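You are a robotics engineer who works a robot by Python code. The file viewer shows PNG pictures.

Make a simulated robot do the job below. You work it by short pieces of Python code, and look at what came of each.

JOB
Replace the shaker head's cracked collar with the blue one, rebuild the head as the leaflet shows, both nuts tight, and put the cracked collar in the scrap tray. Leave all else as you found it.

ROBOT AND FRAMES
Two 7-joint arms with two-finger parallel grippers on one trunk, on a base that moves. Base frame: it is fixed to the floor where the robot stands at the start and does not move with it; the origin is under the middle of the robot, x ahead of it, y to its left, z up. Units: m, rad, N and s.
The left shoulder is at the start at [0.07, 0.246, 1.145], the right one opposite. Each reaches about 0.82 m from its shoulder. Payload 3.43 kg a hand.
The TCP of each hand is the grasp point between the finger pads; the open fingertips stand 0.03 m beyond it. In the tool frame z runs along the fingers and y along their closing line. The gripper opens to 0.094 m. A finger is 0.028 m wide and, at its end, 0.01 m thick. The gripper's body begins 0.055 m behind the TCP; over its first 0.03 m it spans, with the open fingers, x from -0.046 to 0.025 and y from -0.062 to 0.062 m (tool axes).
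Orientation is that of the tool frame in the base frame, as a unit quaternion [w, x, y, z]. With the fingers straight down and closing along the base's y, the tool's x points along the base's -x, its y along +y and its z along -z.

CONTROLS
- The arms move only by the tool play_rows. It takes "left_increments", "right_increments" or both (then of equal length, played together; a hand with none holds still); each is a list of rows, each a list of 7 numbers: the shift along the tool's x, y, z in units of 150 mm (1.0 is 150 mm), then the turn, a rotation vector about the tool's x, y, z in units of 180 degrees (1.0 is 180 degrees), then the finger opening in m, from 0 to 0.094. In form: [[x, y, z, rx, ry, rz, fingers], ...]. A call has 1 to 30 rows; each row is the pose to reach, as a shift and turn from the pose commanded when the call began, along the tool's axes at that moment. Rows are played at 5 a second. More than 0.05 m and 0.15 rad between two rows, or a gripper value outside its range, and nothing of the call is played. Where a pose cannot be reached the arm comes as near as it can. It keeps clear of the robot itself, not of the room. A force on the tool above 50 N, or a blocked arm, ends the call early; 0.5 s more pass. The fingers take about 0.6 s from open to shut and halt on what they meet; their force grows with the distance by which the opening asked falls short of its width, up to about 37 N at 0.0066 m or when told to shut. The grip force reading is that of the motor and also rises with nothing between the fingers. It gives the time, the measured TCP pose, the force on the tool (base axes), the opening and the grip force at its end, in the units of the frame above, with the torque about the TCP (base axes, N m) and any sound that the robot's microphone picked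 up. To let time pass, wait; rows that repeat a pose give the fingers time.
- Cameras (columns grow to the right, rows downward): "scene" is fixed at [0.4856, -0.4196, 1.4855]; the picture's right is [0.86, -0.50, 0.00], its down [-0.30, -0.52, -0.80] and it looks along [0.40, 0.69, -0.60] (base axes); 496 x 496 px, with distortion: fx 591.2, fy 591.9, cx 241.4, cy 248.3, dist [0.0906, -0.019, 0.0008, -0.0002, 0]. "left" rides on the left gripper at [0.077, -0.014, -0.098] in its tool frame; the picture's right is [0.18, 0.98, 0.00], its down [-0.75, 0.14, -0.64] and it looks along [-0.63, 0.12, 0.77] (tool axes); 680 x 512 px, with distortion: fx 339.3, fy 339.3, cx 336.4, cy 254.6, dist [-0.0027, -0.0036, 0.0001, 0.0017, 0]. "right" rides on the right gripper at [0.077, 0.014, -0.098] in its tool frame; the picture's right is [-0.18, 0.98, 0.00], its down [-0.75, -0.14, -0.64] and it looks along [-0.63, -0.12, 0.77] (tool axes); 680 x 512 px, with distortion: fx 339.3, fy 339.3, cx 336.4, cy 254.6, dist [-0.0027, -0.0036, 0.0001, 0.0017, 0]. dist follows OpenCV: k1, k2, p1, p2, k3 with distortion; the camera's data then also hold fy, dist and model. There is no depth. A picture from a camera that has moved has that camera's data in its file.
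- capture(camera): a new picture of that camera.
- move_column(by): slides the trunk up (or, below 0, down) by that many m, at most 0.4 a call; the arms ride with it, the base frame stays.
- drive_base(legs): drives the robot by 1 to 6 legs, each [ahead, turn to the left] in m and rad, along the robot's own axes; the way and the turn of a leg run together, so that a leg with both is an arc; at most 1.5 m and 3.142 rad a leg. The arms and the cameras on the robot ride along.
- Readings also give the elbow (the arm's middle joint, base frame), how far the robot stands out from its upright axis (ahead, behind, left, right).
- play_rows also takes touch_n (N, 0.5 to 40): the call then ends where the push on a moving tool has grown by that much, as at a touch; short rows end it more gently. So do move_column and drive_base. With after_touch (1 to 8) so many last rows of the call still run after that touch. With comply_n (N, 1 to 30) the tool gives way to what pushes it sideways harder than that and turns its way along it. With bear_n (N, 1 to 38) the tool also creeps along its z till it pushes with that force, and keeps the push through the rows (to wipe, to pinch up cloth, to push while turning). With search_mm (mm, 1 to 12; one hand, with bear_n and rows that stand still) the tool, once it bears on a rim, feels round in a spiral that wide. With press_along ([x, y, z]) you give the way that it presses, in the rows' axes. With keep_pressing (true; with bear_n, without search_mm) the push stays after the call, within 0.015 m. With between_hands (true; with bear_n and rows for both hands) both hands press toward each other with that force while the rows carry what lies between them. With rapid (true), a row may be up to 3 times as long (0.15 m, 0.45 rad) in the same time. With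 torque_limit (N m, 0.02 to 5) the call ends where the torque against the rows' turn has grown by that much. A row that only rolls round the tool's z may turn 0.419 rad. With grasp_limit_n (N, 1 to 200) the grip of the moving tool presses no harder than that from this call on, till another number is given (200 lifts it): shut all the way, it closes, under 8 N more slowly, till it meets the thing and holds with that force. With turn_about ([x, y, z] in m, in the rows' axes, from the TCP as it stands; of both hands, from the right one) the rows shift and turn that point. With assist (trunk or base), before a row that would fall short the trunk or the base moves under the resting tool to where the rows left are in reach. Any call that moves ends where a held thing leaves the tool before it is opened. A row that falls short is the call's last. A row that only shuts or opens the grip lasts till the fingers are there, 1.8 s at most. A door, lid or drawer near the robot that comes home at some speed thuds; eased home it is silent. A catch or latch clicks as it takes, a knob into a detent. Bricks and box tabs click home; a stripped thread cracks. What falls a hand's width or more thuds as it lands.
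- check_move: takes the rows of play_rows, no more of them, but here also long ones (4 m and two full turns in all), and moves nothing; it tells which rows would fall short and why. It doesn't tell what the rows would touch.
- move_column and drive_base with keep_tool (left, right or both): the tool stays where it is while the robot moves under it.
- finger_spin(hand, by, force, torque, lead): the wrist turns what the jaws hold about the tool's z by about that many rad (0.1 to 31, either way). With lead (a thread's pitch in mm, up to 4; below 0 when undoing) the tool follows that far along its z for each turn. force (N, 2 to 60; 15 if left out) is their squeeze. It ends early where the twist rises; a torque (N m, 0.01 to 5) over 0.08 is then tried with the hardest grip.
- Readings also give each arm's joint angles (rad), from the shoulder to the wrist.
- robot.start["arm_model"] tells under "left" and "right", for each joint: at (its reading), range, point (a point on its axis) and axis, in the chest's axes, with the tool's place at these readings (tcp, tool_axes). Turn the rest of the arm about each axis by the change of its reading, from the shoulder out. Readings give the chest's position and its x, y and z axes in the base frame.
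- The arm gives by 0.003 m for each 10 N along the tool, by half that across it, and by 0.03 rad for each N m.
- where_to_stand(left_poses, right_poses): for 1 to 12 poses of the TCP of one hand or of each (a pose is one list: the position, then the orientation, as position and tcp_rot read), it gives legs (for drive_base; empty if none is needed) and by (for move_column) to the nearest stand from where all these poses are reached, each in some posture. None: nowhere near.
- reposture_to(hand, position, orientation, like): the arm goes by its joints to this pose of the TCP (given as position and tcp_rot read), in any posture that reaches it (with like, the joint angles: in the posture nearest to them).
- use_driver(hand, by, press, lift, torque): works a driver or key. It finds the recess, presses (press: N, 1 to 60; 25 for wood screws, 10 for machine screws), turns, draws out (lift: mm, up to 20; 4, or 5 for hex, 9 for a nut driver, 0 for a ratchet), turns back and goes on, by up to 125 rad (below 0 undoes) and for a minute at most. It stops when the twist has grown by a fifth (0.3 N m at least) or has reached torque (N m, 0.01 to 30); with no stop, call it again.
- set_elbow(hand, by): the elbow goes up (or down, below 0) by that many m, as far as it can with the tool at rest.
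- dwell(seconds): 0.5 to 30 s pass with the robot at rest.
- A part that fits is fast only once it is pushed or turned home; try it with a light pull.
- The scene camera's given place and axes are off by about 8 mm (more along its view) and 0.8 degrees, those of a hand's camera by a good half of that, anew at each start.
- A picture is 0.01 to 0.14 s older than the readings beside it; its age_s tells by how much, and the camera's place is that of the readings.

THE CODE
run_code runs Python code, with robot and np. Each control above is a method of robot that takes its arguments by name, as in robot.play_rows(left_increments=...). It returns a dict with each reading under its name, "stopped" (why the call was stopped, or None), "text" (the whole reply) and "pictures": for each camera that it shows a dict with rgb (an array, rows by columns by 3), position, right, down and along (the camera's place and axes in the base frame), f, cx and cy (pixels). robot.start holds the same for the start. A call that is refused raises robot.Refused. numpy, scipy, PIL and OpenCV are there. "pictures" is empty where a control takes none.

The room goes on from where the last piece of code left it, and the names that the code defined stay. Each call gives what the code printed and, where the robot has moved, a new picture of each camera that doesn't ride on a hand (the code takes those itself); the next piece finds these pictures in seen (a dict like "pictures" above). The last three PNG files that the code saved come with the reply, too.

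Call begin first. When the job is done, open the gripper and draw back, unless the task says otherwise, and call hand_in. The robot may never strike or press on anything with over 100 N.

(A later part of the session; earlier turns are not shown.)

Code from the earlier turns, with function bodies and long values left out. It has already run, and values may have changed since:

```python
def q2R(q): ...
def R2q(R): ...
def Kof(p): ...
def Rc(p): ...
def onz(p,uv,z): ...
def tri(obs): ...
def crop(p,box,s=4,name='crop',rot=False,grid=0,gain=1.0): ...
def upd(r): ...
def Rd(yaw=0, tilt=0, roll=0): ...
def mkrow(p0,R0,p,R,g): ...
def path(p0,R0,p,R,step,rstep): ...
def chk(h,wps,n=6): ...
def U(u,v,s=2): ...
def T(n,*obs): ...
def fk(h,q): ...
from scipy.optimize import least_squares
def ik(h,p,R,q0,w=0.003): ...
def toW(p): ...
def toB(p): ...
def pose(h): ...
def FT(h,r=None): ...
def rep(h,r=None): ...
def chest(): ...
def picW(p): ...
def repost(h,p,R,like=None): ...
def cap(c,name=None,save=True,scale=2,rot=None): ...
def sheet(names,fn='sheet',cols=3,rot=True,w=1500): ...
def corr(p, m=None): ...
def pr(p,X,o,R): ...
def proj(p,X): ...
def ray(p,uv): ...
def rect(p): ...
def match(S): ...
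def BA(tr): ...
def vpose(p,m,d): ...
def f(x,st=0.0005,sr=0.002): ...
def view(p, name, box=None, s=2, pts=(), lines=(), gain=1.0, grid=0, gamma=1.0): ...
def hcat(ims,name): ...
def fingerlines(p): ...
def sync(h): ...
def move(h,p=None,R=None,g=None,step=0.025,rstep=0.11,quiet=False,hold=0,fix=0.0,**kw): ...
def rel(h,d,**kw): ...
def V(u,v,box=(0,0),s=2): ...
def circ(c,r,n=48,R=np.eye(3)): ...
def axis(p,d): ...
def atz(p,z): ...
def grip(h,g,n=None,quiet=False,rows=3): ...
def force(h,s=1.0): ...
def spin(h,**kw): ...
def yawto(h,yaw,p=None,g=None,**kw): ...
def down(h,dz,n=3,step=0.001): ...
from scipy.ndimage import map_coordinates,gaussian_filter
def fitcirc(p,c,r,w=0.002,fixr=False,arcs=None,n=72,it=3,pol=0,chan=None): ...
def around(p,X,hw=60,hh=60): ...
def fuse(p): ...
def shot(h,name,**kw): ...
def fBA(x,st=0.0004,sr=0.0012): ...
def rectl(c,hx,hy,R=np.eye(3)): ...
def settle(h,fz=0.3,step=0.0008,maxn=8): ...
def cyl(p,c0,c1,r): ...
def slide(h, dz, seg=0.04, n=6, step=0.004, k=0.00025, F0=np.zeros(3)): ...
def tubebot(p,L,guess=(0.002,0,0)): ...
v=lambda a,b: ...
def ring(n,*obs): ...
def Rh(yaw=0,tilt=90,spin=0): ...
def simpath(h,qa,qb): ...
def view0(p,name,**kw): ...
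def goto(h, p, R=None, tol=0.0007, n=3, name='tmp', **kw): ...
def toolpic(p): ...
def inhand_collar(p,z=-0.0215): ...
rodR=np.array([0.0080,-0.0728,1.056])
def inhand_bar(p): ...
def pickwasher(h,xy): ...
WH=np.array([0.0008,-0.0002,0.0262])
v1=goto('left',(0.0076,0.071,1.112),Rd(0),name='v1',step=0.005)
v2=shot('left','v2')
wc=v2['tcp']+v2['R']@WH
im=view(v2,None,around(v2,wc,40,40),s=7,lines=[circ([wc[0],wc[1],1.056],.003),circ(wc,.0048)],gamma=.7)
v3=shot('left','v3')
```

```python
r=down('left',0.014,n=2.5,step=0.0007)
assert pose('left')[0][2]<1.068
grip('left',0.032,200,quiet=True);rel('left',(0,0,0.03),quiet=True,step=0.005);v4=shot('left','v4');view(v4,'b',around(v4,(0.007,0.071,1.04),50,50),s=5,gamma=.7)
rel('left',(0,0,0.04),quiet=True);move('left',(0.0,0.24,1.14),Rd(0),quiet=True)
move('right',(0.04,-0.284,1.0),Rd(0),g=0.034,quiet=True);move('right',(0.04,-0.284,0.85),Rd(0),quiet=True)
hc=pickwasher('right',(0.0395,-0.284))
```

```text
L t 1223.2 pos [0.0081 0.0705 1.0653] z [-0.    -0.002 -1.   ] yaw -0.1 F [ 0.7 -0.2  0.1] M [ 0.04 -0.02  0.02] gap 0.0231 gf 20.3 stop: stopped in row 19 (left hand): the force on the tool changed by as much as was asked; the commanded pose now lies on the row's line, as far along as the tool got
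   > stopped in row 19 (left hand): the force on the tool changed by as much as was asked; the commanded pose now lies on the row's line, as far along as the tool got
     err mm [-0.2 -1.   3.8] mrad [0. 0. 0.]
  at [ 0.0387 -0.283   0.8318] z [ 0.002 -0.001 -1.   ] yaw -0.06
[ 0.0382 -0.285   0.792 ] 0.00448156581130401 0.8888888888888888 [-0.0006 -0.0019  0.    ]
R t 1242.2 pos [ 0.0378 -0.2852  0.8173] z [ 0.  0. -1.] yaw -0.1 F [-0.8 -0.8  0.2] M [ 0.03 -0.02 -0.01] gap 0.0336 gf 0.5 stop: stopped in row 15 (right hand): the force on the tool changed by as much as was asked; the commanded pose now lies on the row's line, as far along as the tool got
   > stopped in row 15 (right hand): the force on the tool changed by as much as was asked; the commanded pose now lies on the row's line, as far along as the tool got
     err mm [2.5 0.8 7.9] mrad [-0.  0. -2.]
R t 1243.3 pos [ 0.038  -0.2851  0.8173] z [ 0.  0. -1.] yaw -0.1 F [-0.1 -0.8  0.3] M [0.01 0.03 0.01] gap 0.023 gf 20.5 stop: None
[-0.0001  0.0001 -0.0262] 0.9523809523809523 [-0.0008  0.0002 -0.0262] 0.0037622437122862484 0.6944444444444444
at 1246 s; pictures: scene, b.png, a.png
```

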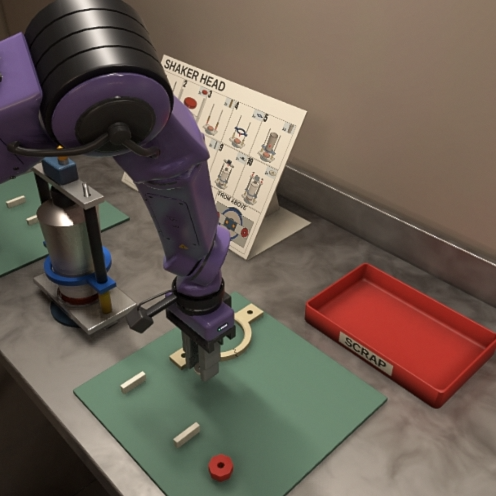

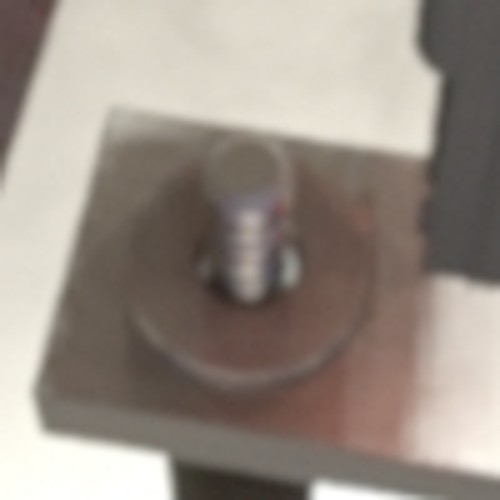

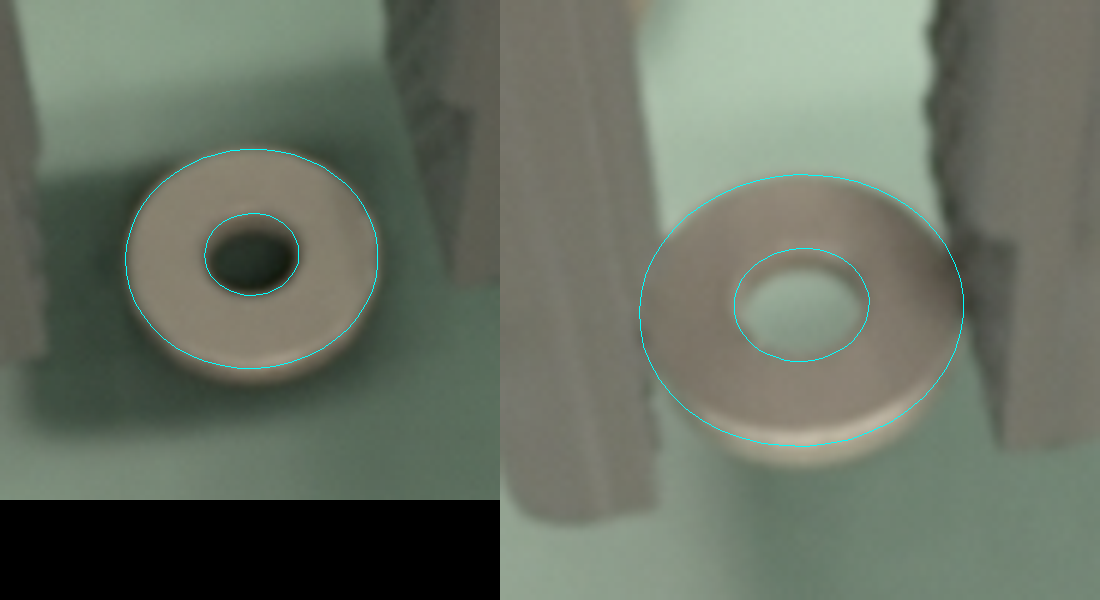

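```python
move('right',(0.03,-0.26,1.12),Rd(0),quiet=True);move('right',(0.008,-0.0728,1.13),Rd(0),quiet=True);sync('right')
WH=np.array([0.0001,0.0001,0.0262])
goto('right',(0.0082,-0.0728,1.10),Rd(0),step=0.005,n=2)
v2=goto('right',(0.0082,-0.0728,1.089),Rd(0),name='v2',step=0.002,touch_n=2,n=2);wc=v2['tcp']+v2['R']@WH;print(wc)
view(v2,'a',around(v2,wc,45,45),s=8,lines=[circ([wc[0],wc[1],1.056],.003),circ(wc,.0048),[[wc[0],wc[1],1.056],[wc[0],wc[1],1.035]],circ([wc[0],wc[1],1.035],.004)],gamma=.7);
```

```text
at [ 0.007  -0.0729  1.1007] z [ 0.004 -0.    -1.   ] yaw -0.06
  at [ 0.0088 -0.0733  1.0891] z [ 0.004 -0.001 -1.   ] yaw -0.02
[ 0.0088 -0.0732  1.0629]
at 1257 s; pictures: scene, a.png
```

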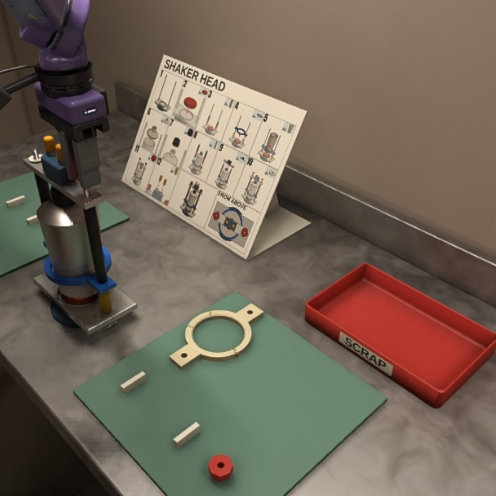

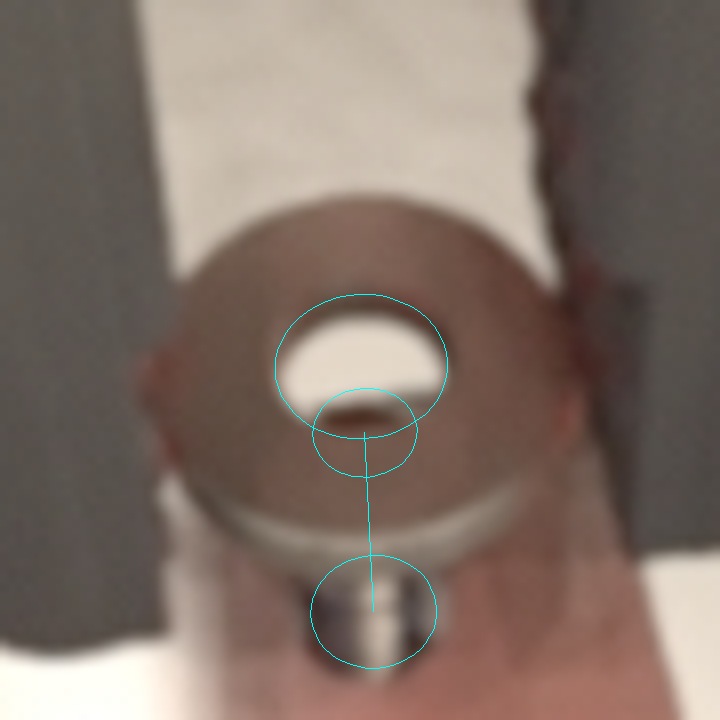

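```python
rel('right',(-0.0009,0.0004,0),quiet=True,hold=2)
r=down('right',0.014,n=2,step=0.0006)
if not r['stopped']: r=down('right',0.014,n=2.5,step=0.0007)
v3=shot('right','v3');view(v3,'a',around(v2,wc,45,45),s=6,gamma=.7);
```

```text
R t 1263.3 pos [ 0.007  -0.0717  1.0748] z [ 0.004 -0.    -1.   ] yaw -0.1 F [ 0.4 -0.8 -0.3] M [-0.01  0.01 -0.01] gap 0.023 gf 20.1 stop: None
     err mm [0.7 0.8 1.4] mrad [-0. -4. -1.]
R t 1267.7 pos [ 0.0081 -0.0725  1.0646] z [ 0.004 -0.    -1.   ] yaw -0.1 F [-0.3 -0.   0.9] M [ 0.02  0.04 -0.02] gap 0.023 gf 20.3 stop: stopped in row 19 (right hand): the force on the tool changed by as much as was asked; the commanded pose now lies on the row's line, as far along as the tool got
   > stopped in row 19 (right hand): the force on the tool changed by as much as was asked; the commanded pose now lies on the row's line, as far along as the tool got
     err mm [ 1.8 -0.1  5.2] mrad [-0. -4. -1.]
at 1268 s; pictures: scene, a.png
```

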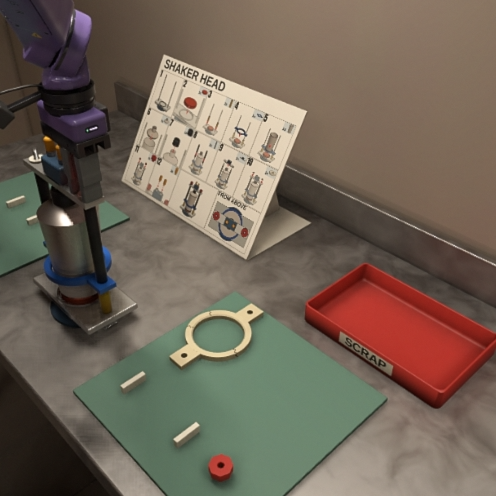

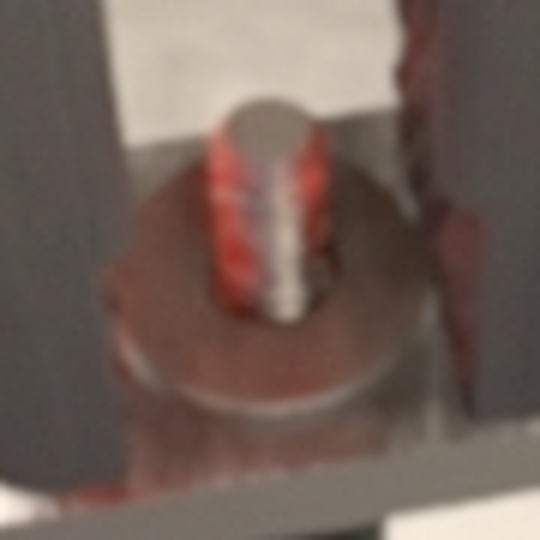

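```python
grip('right',0.032,200,quiet=True);rel('right',(0,0,0.03),quiet=True,step=0.005);v4=shot('right','v4');view(v4,'b',around(v4,(0.008,-0.073,1.04),50,50),s=4,gamma=.7)
rel('right',(0,0,0.04),quiet=True);move('right',(0.0,-0.25,1.13),Rd(0),g=0.046,quiet=True);move('right',(-0.041,-0.417,0.95),quiet=True);move('right',(-0.041,-0.417,0.86),quiet=True);sync('right')
def nutfit(p,c):
    # far-side outline of the 8-lobed head
    img=gaussian_filter(p['rgb'].astype(float),(0.5,0.5,0));red=img[...,0]/(img[...,1]+8)
    a0=np.arctan2(-p['R'][1,0],-p['R'][0,0]);c=np.array(c,float);pts=[]
    for t in a0+np.radians(np.arange(-85,86,3)):
        rs=np.arange(0.010,0.021,0.00005);X=c+np.outer(rs,[np.cos(t),np.sin(t),0]);uv=proj(p,X)
        pf=map_coordinates(img[...,1],[uv[:,1],uv[:,0]],order=1);rf=map_coordinates(red,[uv[:,1],uv[:,0]],order=1)
        g=np.gradient(gaussian_filter(pf,3));g[rf<1.0]*=0.5;pts.append(X[g.argmax(),:2])
    pts=np.array(pts);best=None
    def f(x):
        d=pts-x[:2];th=np.arctan2(d[:,1],d[:,0]);return (np.linalg.norm(d,axis=1)-(0.0152+0.00055*np.cos(8*(th-x[2]))))*1000
    for ph in np.radians([0,15,30]):
        s_=least_squares(f,np.r_[c[:2],ph],loss='cauchy',f_scale=0.2,x_scale=[.001,.001,.1])
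        if best is None or s_.cost<best.cost: best=s_
    x=best.x;th=np.linspace(0,2*np.pi,145);r=0.0152+0.00055*np.cos(8*(th-x[2]))
    return np.r_[x[:2],c[2]],np.degrees(x[2])%45,np.mean(abs(f(x))<0.3),np.c_[x[0]+r*np.cos(th),x[1]+r*np.sin(th),th*0+c[2]]
w=goto('right',(-0.041,-0.417,0.85),Rd(0),name='pn',step=0.005,n=1)
cn,ph,qq,ol=nutfit(w,(-0.041,-0.417,0.8075));print(cn,ph,qq);ch,rh,q2_=fitcirc(w,cn,0.0043,w=0.0015);print(ch,rh,q2_)
view(w,'a',around(w,cn,50,50),s=7,lines=[ol,circ(ch,rh)],gamma=.7);
```

```text
at [-0.0416 -0.4183  0.8511] z [-0.002 -0.002 -1.   ] yaw -0.0
[-0.0408 -0.4164  0.8075] 0.666035537803765 1.0
[-0.041  -0.4168  0.8075] 0.004330637574899652 0.6527777777777778
at 1280 s; pictures: scene, b.png, a.png
```

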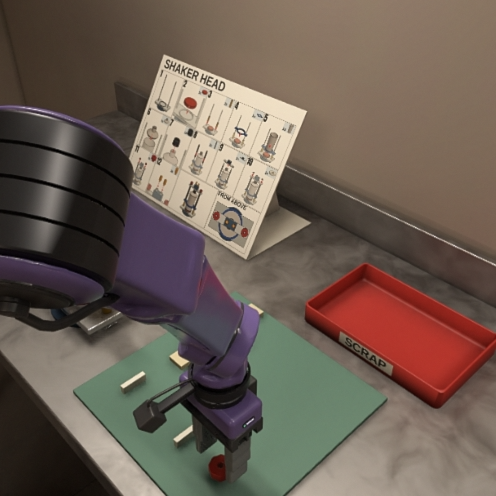

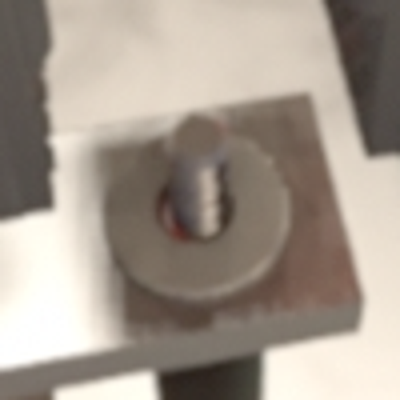

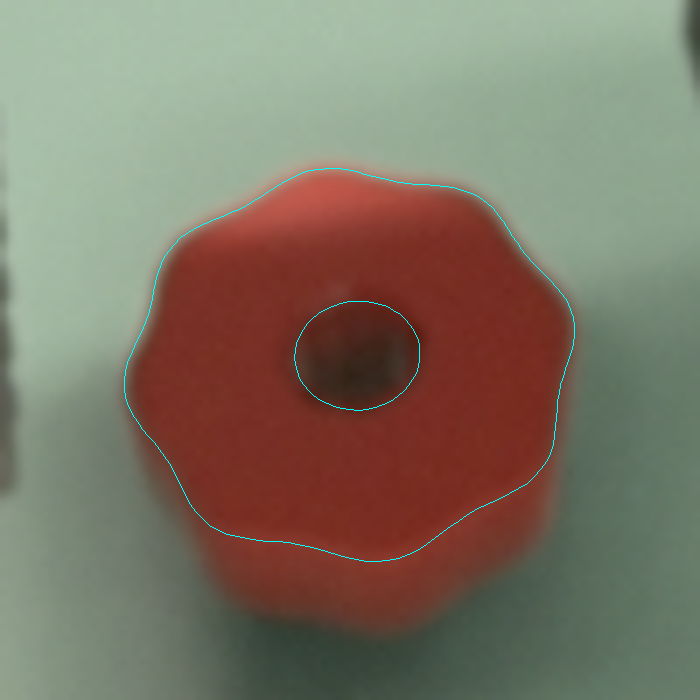

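```python
def picknut(h,cn,ph):
    yaw=ph+22.5 if h=='right' else ph-22.5
    move(h,None,Rd(yaw),quiet=True)
    goto(h,(cn[0],cn[1],0.83),Rd(yaw),step=0.004,touch_n=3,n=1)
    w=shot(h,'pn');c2,ph2,qq,ol=nutfit(w,cn);d=c2-atz(w,cn[2]);print('d',d,ph2,qq)
    rel(h,np.r_[d[:2],0.822-w['tcp'][2]],step=0.002,touch_n=3,quiet=True,hold=1)
    grip(h,0.0,25,rows=5);w=shot(h,'pn1');zt=cn[2]-w['tcp'][2]
    rel(h,(0,0,0.04),quiet=True,step=0.005)
    w=shot(h,'pn2');q=toolpic(w);c3,ph3,qq,ol=nutfit(q,(0,0,zt));ch,rh,q2_=fitcirc(q,c3,0.0043,w=0.0012,fixr=True);print(c3,ph3,qq,ch,q2_)
    view(q,'a',around(q,c3,55,55),s=6,lines=[ol,circ(ch,rh)],gamma=.6);return c3
NH=picknut('right',cn,ph)
```

```text
at [-0.0426 -0.4171  0.829 ] z [-0.001 -0.001 -1.   ] yaw 23.32
d [0.0012 0.     0.    ] 0.9809233220753193 0.9824561403508771
R t 1288.3 pos [-0.0399 -0.417   0.8216] z [-0.002 -0.    -1.   ] yaw 23.3 F [-0.9 -0.1  0.6] M [0.01 0.02 0.02] gap 0.0309 gf 21.6 stop: None
[-0.0013 -0.0001 -0.0137] 23.749103245669637 0.6491228070175439 [-0.0012  0.0003 -0.0137] 0.5555555555555556
at 1292 s; pictures: scene, a.png
```

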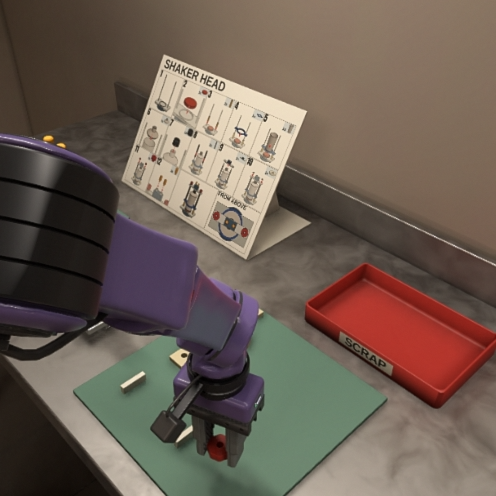

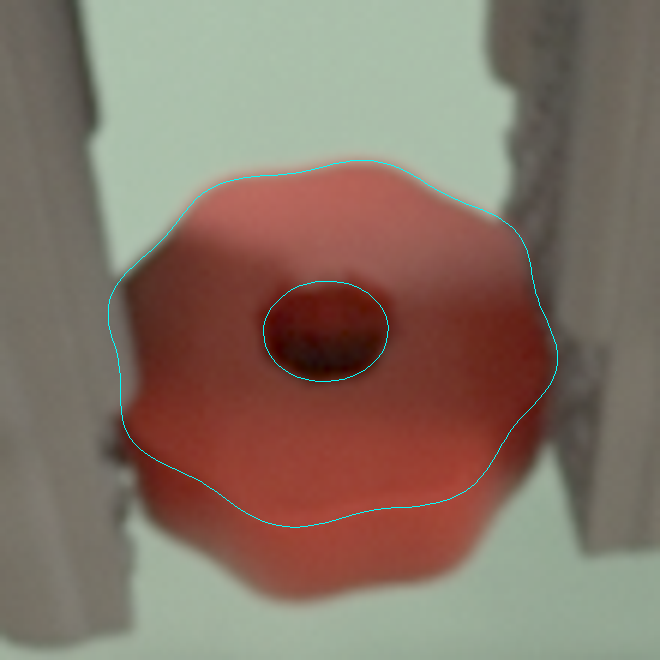

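```python
NHt=np.array([0.0011,0.0,0.034])
move('right',(-0.03,-0.35,1.05),Rd(60),quiet=True);move('right',(0.0,-0.18,1.14),Rd(110),quiet=True);move('right',(0.008,-0.073,1.14),Rd(135),quiet=True);sync('right')
tgt=np.array([0.0080,-0.0728,1.0625])-Rd(135)@NHt
goto('right',tgt+[0,0,.012],Rd(135),step=0.005,n=1);x1=goto('right',tgt,Rd(135),name='x1',step=0.003,touch_n=2,n=2)
move('left',(0.1,0.2,1.12),Rd(-90,20),g=0.094,quiet=True);move('left',(0.12,0.10,1.09),Rd(-135,40),quiet=True);move('left',(0.115,0.05,1.06),Rd(-138,44))
x2=shot('left','x2');x1=shot('right','x1');nb=x1['tcp']+x1['R']@NHt;print(nb)
hcat([view(x1,None,around(x1,nb,50,65),s=6,lines=[circ([nb[0],nb[1],1.039],.004),circ([nb[0],nb[1],1.039],.012)],gamma=.7),view(x2,None,around(x2,rodR,40,40),s=10,lines=[[rodR+[0,0,.03],rodR-[0,0,.03]]],gamma=.7)],'a');
```

```text
at [ 0.0058 -0.0732  1.1097] z [-0.    -0.004 -1.   ] yaw 134.85
  at [ 0.0075 -0.0736  1.0969] z [ 0.005  0.    -1.   ] yaw 134.92
L t 1312.3 pos [0.1163 0.0497 1.0618] z [-0.514 -0.463 -0.722] yaw -137.6 F [-0.1 -0.8  0.4] M [ 0.03 -0.03  0.02] gap 0.0943 gf 0.0 stop: None
     err mm [ 1.3 -0.3  1.8] mrad [7. 1. 7.]
[ 0.0085 -0.0745  1.0628]
at 1313 s; pictures: scene, a.png
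```

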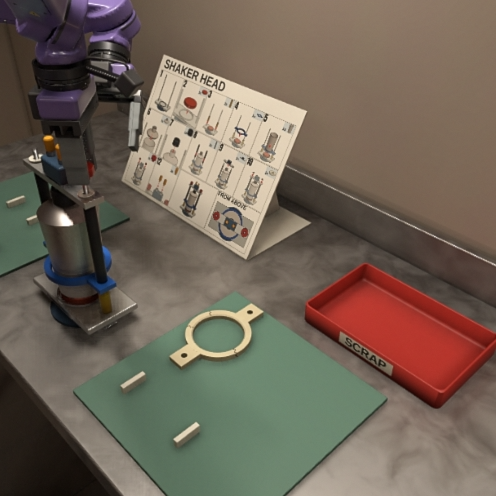

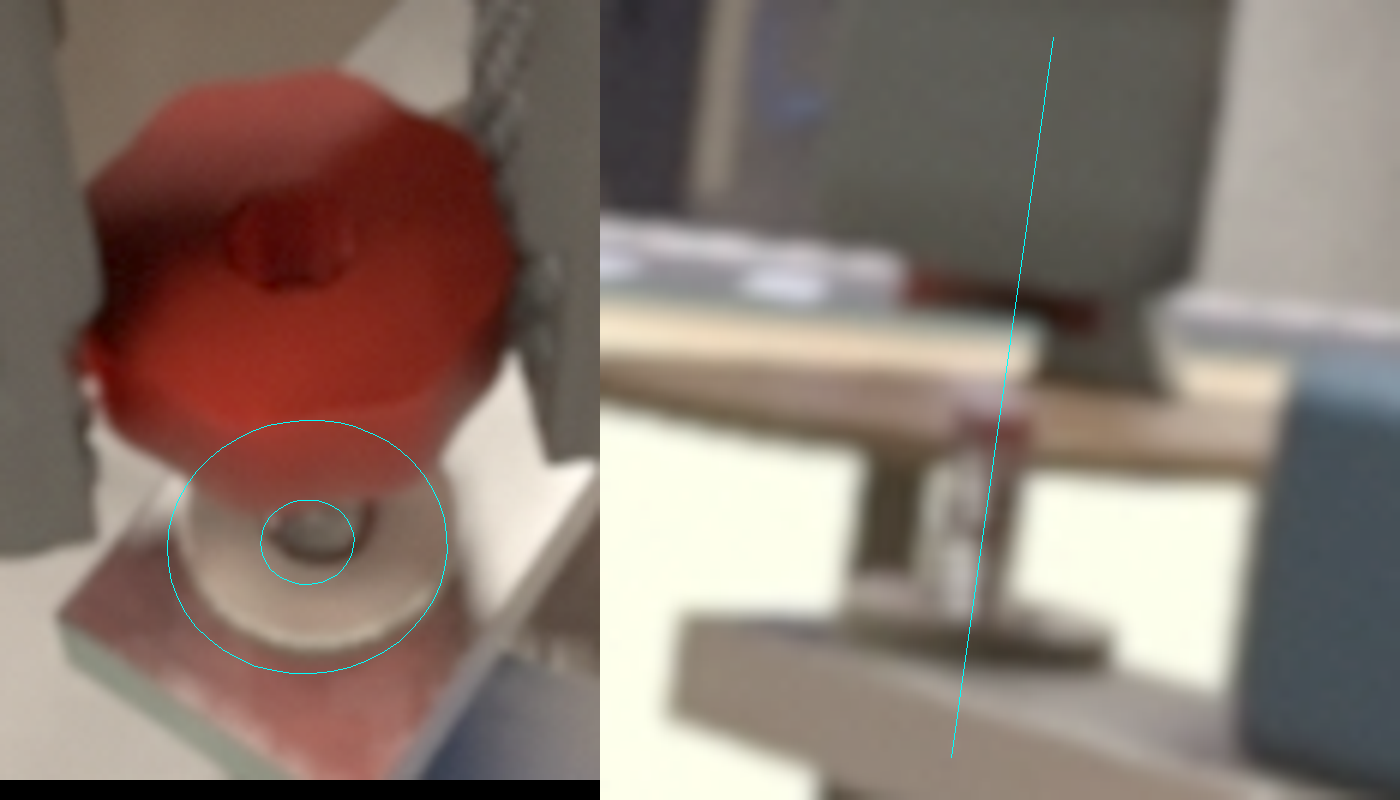

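```python
rel('right',(-0.0002,0.0012,-0.003),quiet=True,hold=2,step=0.001,touch_n=2)
x2=shot('left','x2');im=view(x2,None,around(x2,rodR,30,30),s=10,lines=[[rodR+[0,0,.03],rodR-[0,0,.03]]],gamma=.7)
r=down('right',0.020,n=2.5,step=0.0007);force('right')
x2=shot('left','x2');x1=shot('right','x1');nb=x1['tcp']+x1['R']@NHt;print(nb)
hcat([im,view(x2,None,around(x2,rodR,30,30),s=10,gamma=.7),view(x1,None,around(x1,nb,45,65),s=4,gamma=.7)],'a');
```

```text
R t 1320.5 pos [ 0.0071 -0.0723  1.0785] z [ 0.004 -0.    -1.   ] yaw 134.8 F [-0.4  0.2  1.1] M [-0.01  0.01 -0.02] gap 0.0306 gf 21.7 stop: stopped in row 24 (right hand): the force on the tool changed by as much as was asked; the commanded pose now lies on the row's line, as far along as the tool got
   > stopped in row 24 (right hand): the force on the tool changed by as much as was asked; the commanded pose now lies on the row's line, as far along as the tool got
     err mm [-1.7 -0.7  4.5] mrad [ -4.  -4. -10.]
right F [ 0.09 -0.53  0.6 ] M [-0.02   0.004 -0.01 ] pos [ 0.0071 -0.0723  1.0785] gap 0.0306
[ 0.0082 -0.0726  1.0437]
at 1323 s; pictures: scene, a.png
```

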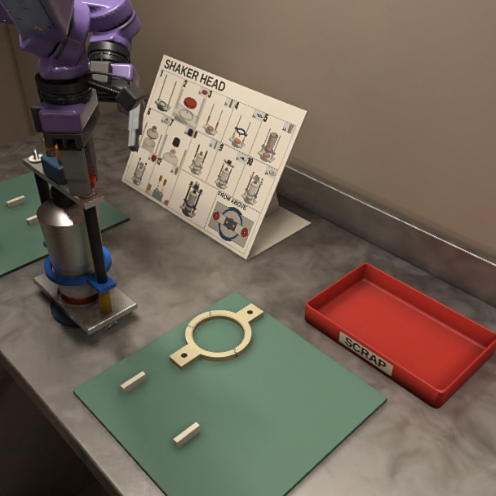

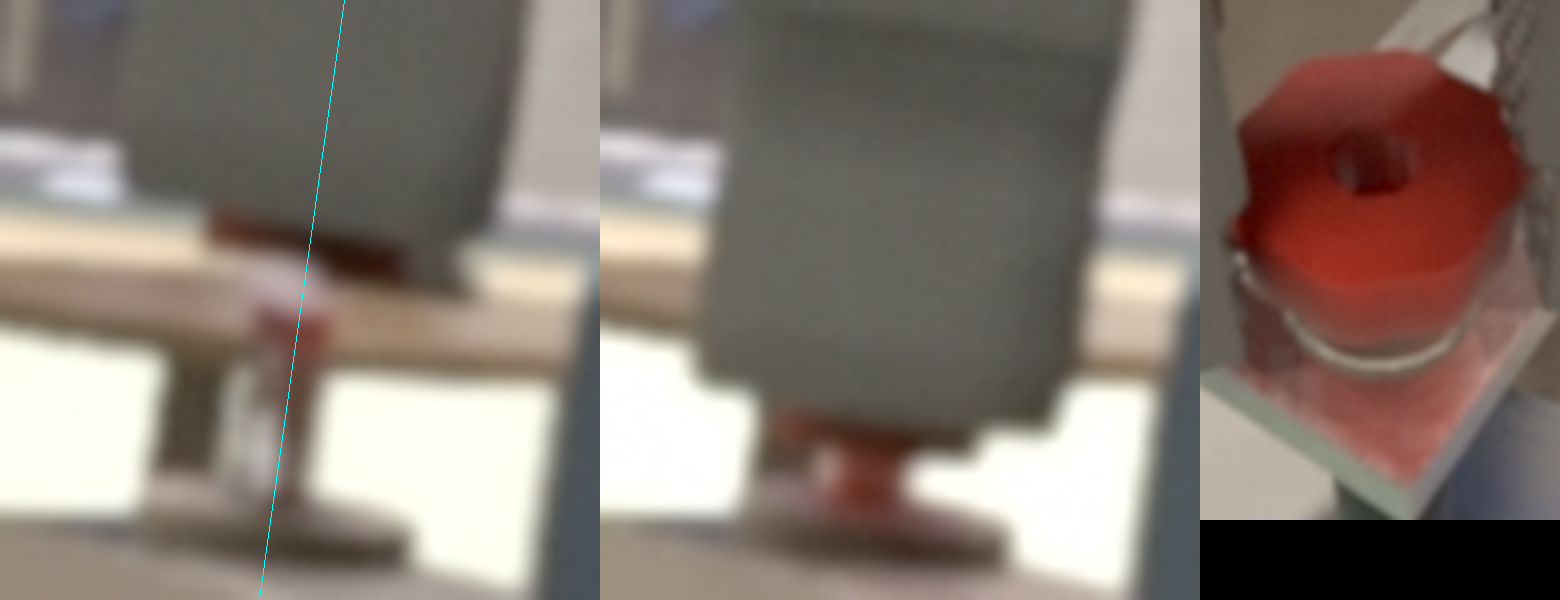

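```python
rel('right',(0,0,-0.0006),quiet=True,hold=2);force('right')
grip('right',0.0,200,quiet=True)
spin('right',by=6.3,force=15,torque=0.15,lead=1.25)
x2=shot('left','x2');x1=shot('right','x1')
hcat([view(x2,None,around(x2,rodR,30,30),s=10,gamma=.7),view(x1,None,around(x1,rodR,55,65),s=4,gamma=.7)],'a');
```

```text
right F [-0.63 -0.07  0.4 ] M [-0.005  0.022  0.01 ] pos [ 0.0071 -0.0723  1.0785] gap 0.0306
R t 1355.0 pos [ 0.0088 -0.0728  1.0767] z [-0.011  0.001 -1.   ] yaw 134.1 F [ 0.3 -0.4  0.1] M [0.01 0.01 0.  ] gap 0.0479 gf 0.0 stop: None
   > fingers rolled: 6.301
   > strokes: 4
[2.363, 0.384, 0.855, 1.925, -0.562, -1.276, -0.888]
at 1356 s; pictures: scene, a.png
```

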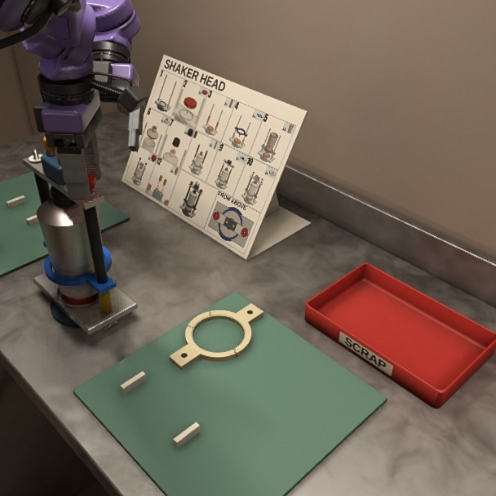

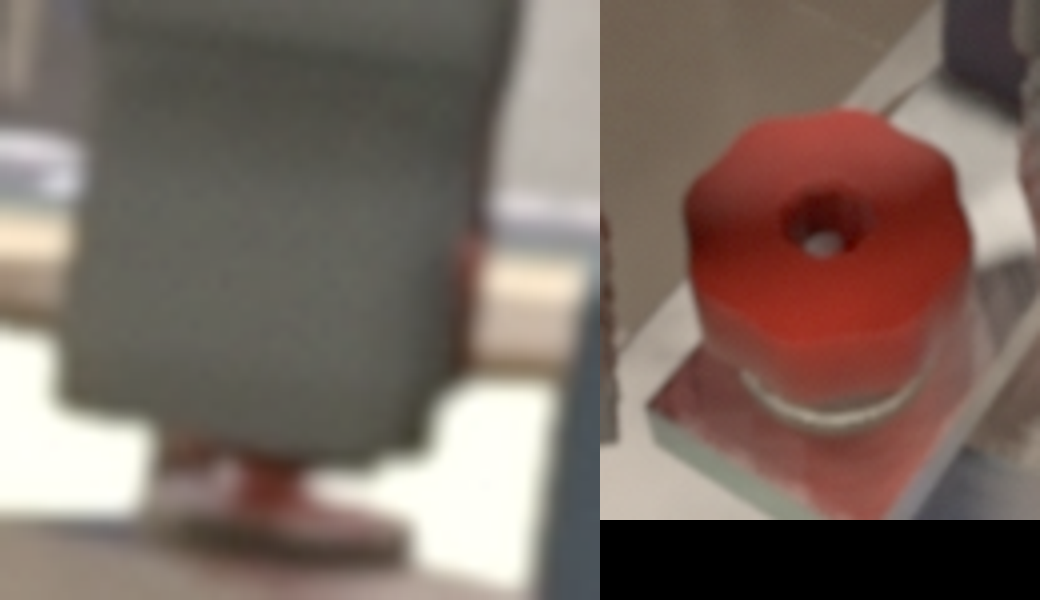

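```python
goto('right',(0.0080,-0.0727,1.0765),Rd(134),step=0.002,touch_n=3,n=2)
r=spin('right',by=25,force=15,torque=0.15,lead=1.25)
x2=shot('left','x2');x1=shot('right','x1')
hcat([view(x2,None,around(x2,rodR,30,30),s=10,gamma=.7),view(x1,None,around(x1,rodR,55,65),s=4,gamma=.7)],'a');
```

```text
at [ 0.0085 -0.0734  1.0771] z [ 0.003  0.    -1.   ] yaw 134.12
R t 1433.3 pos [ 0.0087 -0.0715  1.0734] z [-0.002 -0.009 -1.   ] yaw 40.6 F [-0.6 -1.5 -0.1] M [-0.   -0.02  0.03] gap 0.0478 gf 0.0 stop: the twist at the wrist rose to the torque asked for
   > fingers rolled: 17.663
   > strokes: 8
   > stopped: the twist at the wrist rose to the torque asked for
[2.541, 0.192, 0.658, 1.929, -0.349, -1.077, 0.504]
at 1434 s; pictures: scene, a.png
```

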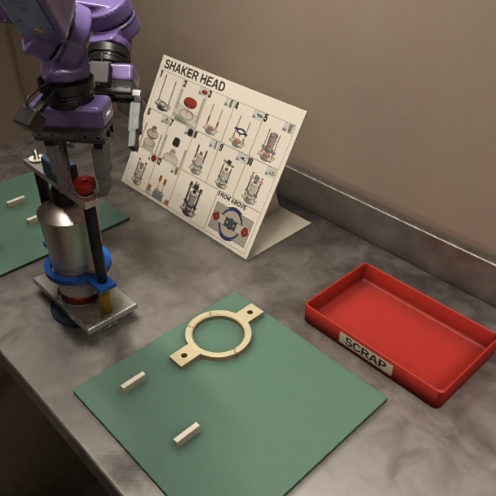

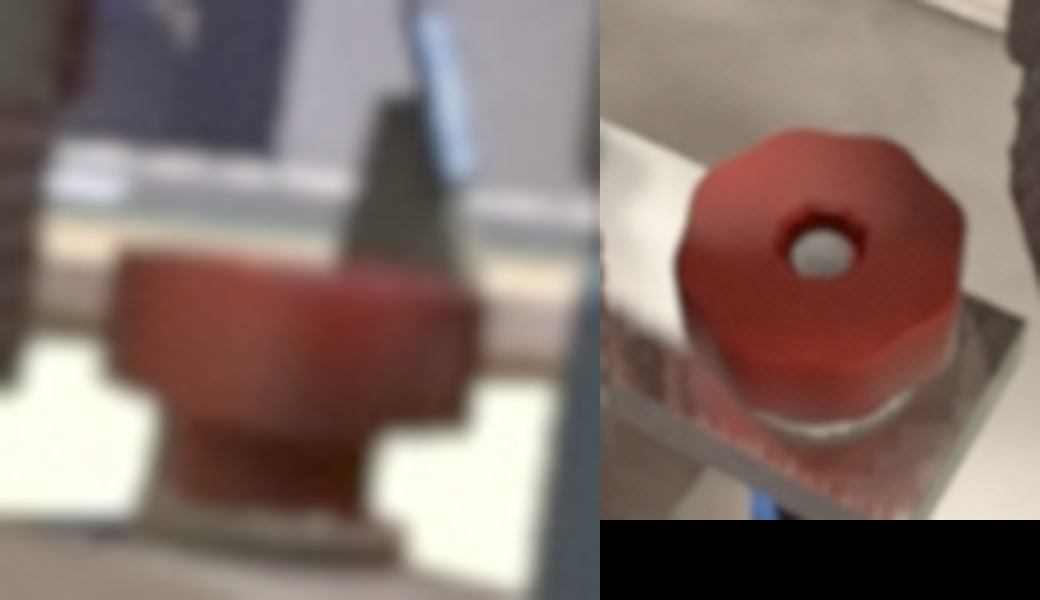

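```python
move('left',(0.12,0.14,1.1),Rd(-120,30),quiet=True);move('left',(0.03,0.25,1.08),Rd(-45,0),g=0.046,quiet=True)
rel('right',(0,0,0.07),quiet=True,step=0.01);move('right',(0.05,-0.2,1.14),Rd(90,10),g=0.094,quiet=True)
move('left',(-0.05,0.259,0.95),Rd(0),quiet=True);move('left',(-0.05,0.259,0.86),quiet=True);sync('left')
w=goto('left',(-0.05,0.259,0.85),Rd(0),name='pn',step=0.005,n=1)
cn,ph,qq,ol=nutfit(w,(-0.05,0.259,0.8075));print(cn,ph,qq)
view(w,'b',around(w,cn,50,50),s=5,lines=[ol],gamma=.7)
assert qq>0.8
NH=picknut('left',cn,ph if ph<22.5 else ph-0)
```

```text
at [-0.0519  0.2582  0.8493] z [ 0.004 -0.001 -1.   ] yaw 0.03
[-0.0513  0.2585  0.8075] 3.899776282293835 0.6666666666666666
Traceback (most recent call last):
  File "code128", line 8, in <module>
    assert qq>0.8
           ^^^^^^
AssertionError
at 1449 s; pictures: scene, b.png
```

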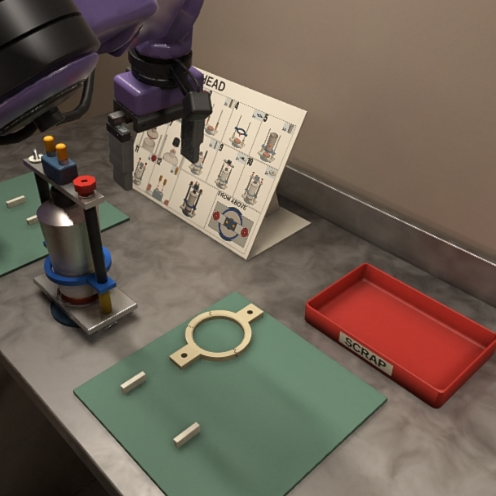

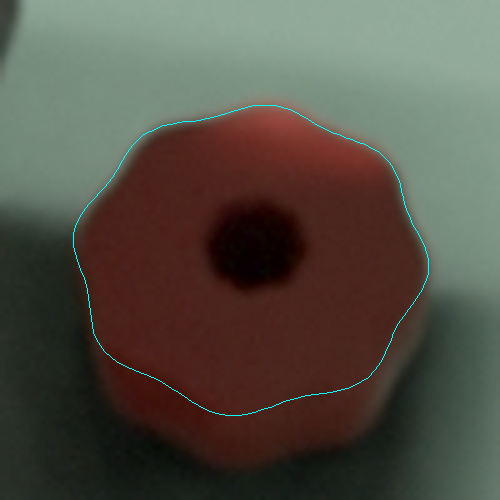

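```python
NH=picknut('left',cn,ph)
```

```text
at [-0.0514  0.259   0.8307] z [ 0.001 -0.005 -1.   ] yaw -18.86
d [ 0.0011 -0.0002  0.    ] 3.4575605190199656 0.9122807017543859
L t 1456.8 pos [-0.0497  0.2587  0.8216] z [ 0.    -0.006 -1.   ] yaw -18.9 F [-0.2  0.4  0.9] M [0.   0.01 0.03] gap 0.0306 gf 22.2 stop: None
[ 0.0002  0.0001 -0.0146] 21.57947662997592 0.7017543859649122 [ 0.0011 -0.0002 -0.0146] 0.4583333333333333
at 1460 s; pictures: scene, a.png
```

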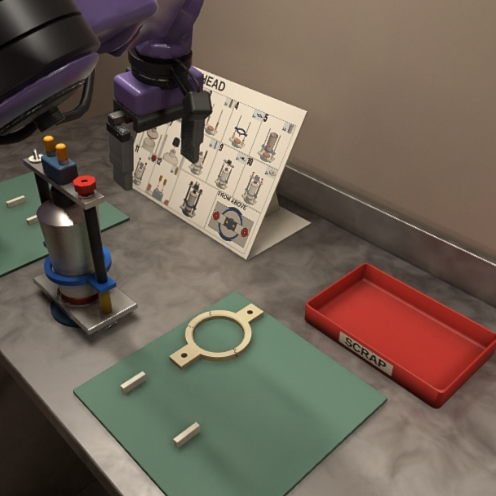

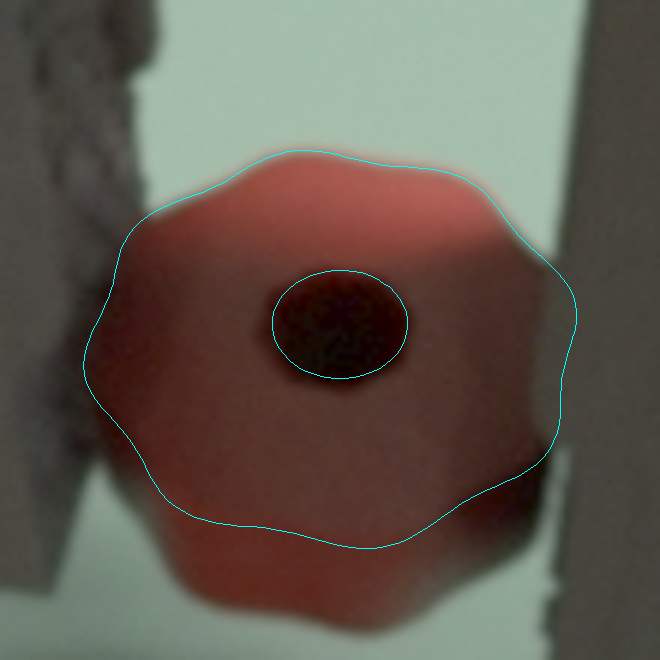

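```python
NHt=np.array([-0.0002,0.0,0.0345]);rodL=np.array([0.0068,0.0710,1.056])
move('left',(-0.03,0.24,1.1),Rd(10),quiet=True);move('left',(0.0,0.15,1.14),Rd(45),quiet=True);move('left',(0.007,0.071,1.14),Rd(45),quiet=True);sync('left')
tgt=rodL+[0,0,0.005]-Rd(45)@NHt
goto('left',tgt+[0,0,.012],Rd(45),step=0.005,n=1);x1=goto('left',tgt,Rd(45),name='x1',step=0.003,touch_n=2,n=2)
move('right',(0.12,-0.18,1.12),Rd(120,30),quiet=True);move('right',(0.125,-0.10,1.09),Rd(135,40),quiet=True);move('right',(0.115,-0.05,1.06),Rd(138,44))
x2=shot('right','x2');x1=shot('left','x1');nb=x1['tcp']+x1['R']@NHt;print(nb)
hcat([view(x1,None,around(x1,nb,50,65),s=6,lines=[circ([nb[0],nb[1],1.039],.004),circ([nb[0],nb[1],1.039],.012)],gamma=.7),view(x2,None,around(x2,rodL,40,40),s=10,lines=[[rodL+[0,0,.03],rodL-[0,0,.03]]],gamma=.7)],'a');
```

```text
at [0.0064 0.0733 1.1065] z [ 0.002  0.004 -1.   ] yaw 45.06
  at [0.0063 0.0722 1.0959] z [ 0.002 -0.009 -1.   ] yaw 44.48
R t 1477.5 pos [ 0.1142 -0.0517  1.0618] z [-0.516  0.464 -0.72 ] yaw 137.9 F [ 0.4 -0.5  0.1] M [-0.02 -0.01 -0.01] gap 0.094 gf 0.1 stop: None
     err mm [-0.8 -1.7  1.8] mrad [-2.  1. -2.]
[0.0064 0.0713 1.0611]
at 1479 s; pictures: scene, a.png
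```

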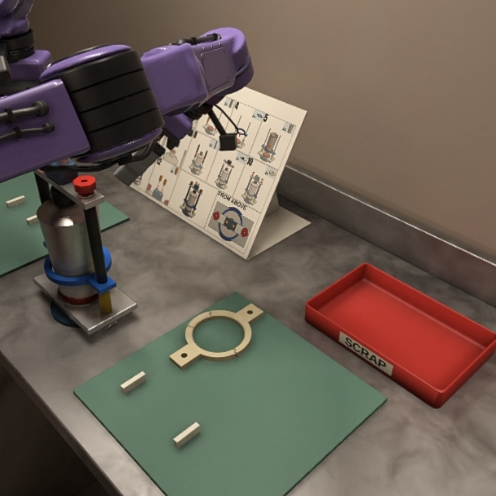

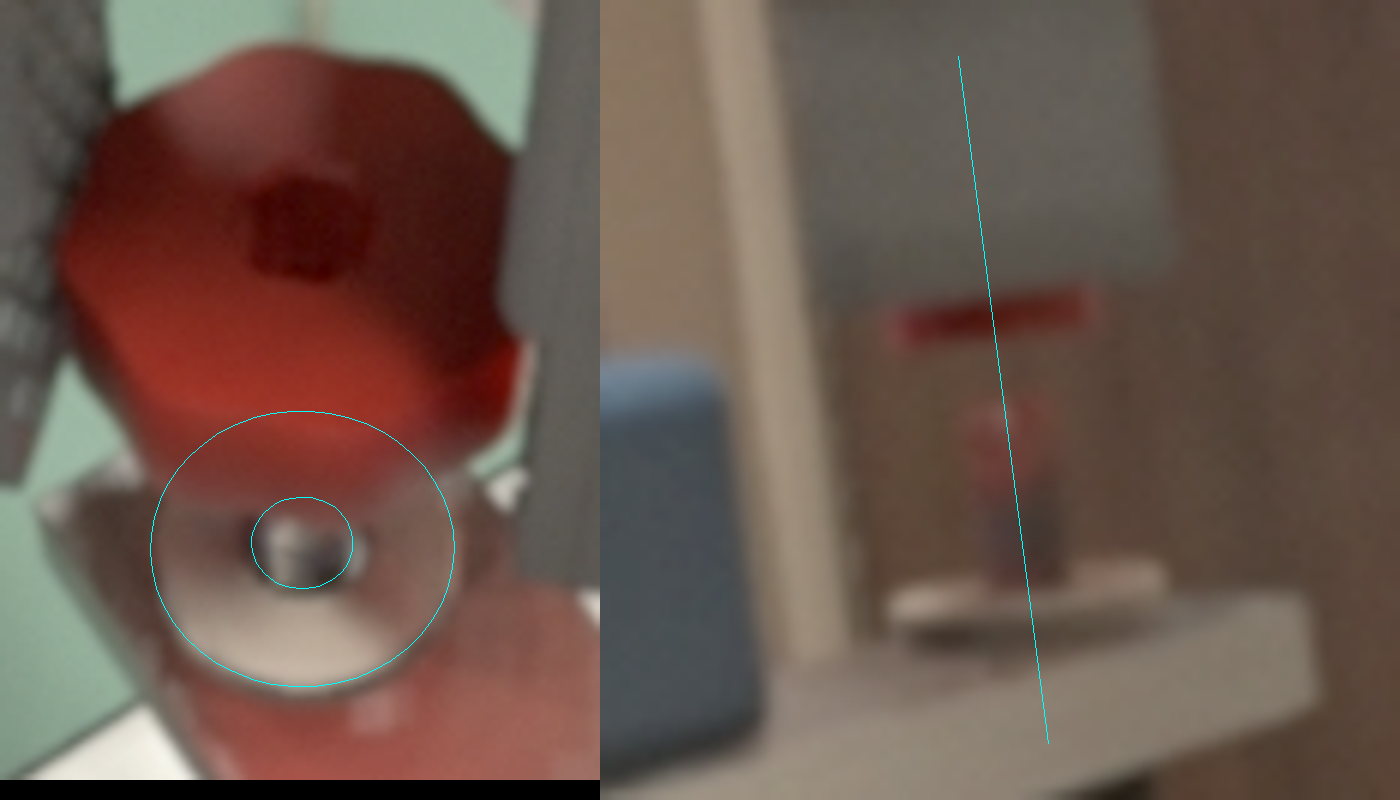

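```python
rel('left',(0.0002,-0.0002,0),quiet=True,hold=1)
r=down('left',0.022,n=2.5,step=0.0008);force('left')
x2=shot('right','x2');x1=shot('left','x1');nb=x1['tcp']+x1['R']@NHt;print(nb)
hcat([view(x2,None,around(x2,rodL,30,30),s=10,gamma=.7),view(x1,None,around(x1,nb,50,65),s=4,gamma=.7)],'a');
```

```text
L t 1484.3 pos [0.0064 0.0701 1.0796] z [ 0.003 -0.01  -1.   ] yaw 44.3 F [-0.5 -0.2 -1.6] M [0.01 0.03 0.02] gap 0.0306 gf 21.5 stop: stopped in row 24 (left hand): the force on the tool changed by as much as was asked; the commanded pose now lies on the row's line, as far along as the tool got
   > stopped in row 24 (left hand): the force on the tool changed by as much as was asked; the commanded pose now lies on the row's line, as far along as the tool got
     err mm [-1.2  2.4  5.5] mrad [-5.  2. -9.]
left F [-1.04  4.12  0.5 ] M [0.096 0.02  0.01 ] pos [0.0064 0.07   1.0796] gap 0.0306
[0.0062 0.0703 1.0444]
at 1486 s; pictures: scene, a.png
```

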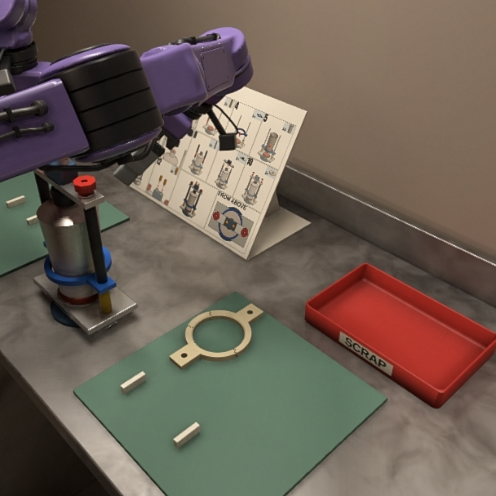

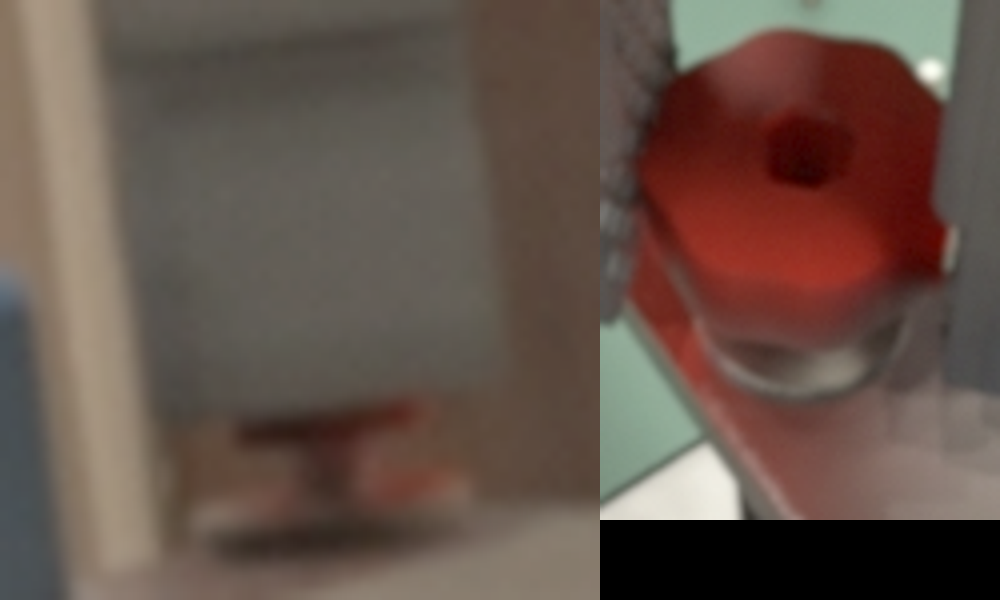

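```python
rel('left',(-0.0002,0.001,-0.0006),R=Rd(44.3),quiet=True,hold=2);force('left')
grip('left',0.0,200,quiet=True)
r=spin('left',by=6.3,force=15,torque=0.15,lead=1.25)
x2=shot('right','x2');im=view(x2,None,around(x2,rodL,30,30),s=10,gamma=.7)
yw=np.degrees(np.arctan2(-pose('left')[1][0,1],pose('left')[1][1,1]))
if not r['stopped']:
    goto('left',(0.0066,0.0708,1.077),Rd(yw),step=0.002,touch_n=3,n=2)
    r=spin('left',by=25,force=15,torque=0.15,lead=1.25)
x2=shot('right','x2');x1=shot('left','x1')
hcat([im,view(x2,None,around(x2,rodL,30,30),s=10,gamma=.7),view(x1,None,around(x1,rodL,55,65),s=3,gamma=.7)],'a');
```

```text
left F [ 0.38  0.33 -0.4 ] M [-0.022 -0.005 -0.04 ] pos [0.0059 0.0702 1.0793] gap 0.0306
L t 1506.9 pos [0.0068 0.0705 1.077 ] z [ 0.003  0.011 -1.   ] yaw -136.6 F [-0.1 -0.6  0.4] M [-0.   -0.02 -0.01] gap 0.0476 gf 0.1 stop: None
   > fingers rolled: 6.301
   > strokes: 3
[2.403, 0.333, 0.824, 1.927, -0.536, -1.236, -0.951]
  at [0.0068 0.0701 1.0763] z [ 0.002  0.003 -1.   ] yaw -136.68
L t 1574.2 pos [0.0074 0.0719 1.0745] z [-0.002  0.014 -1.   ] yaw 63.7 F [-1.1 -0.2  0.7] M [0.02 0.02 0.03] gap 0.0475 gf 0.2 stop: None
   > fingers rolled: 18.5
   > strokes: 7
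[1.408, 0.565, 1.843, 1.927, -0.817, -2.274, -3.014]
at 1575 s; pictures: scene, a.png
```

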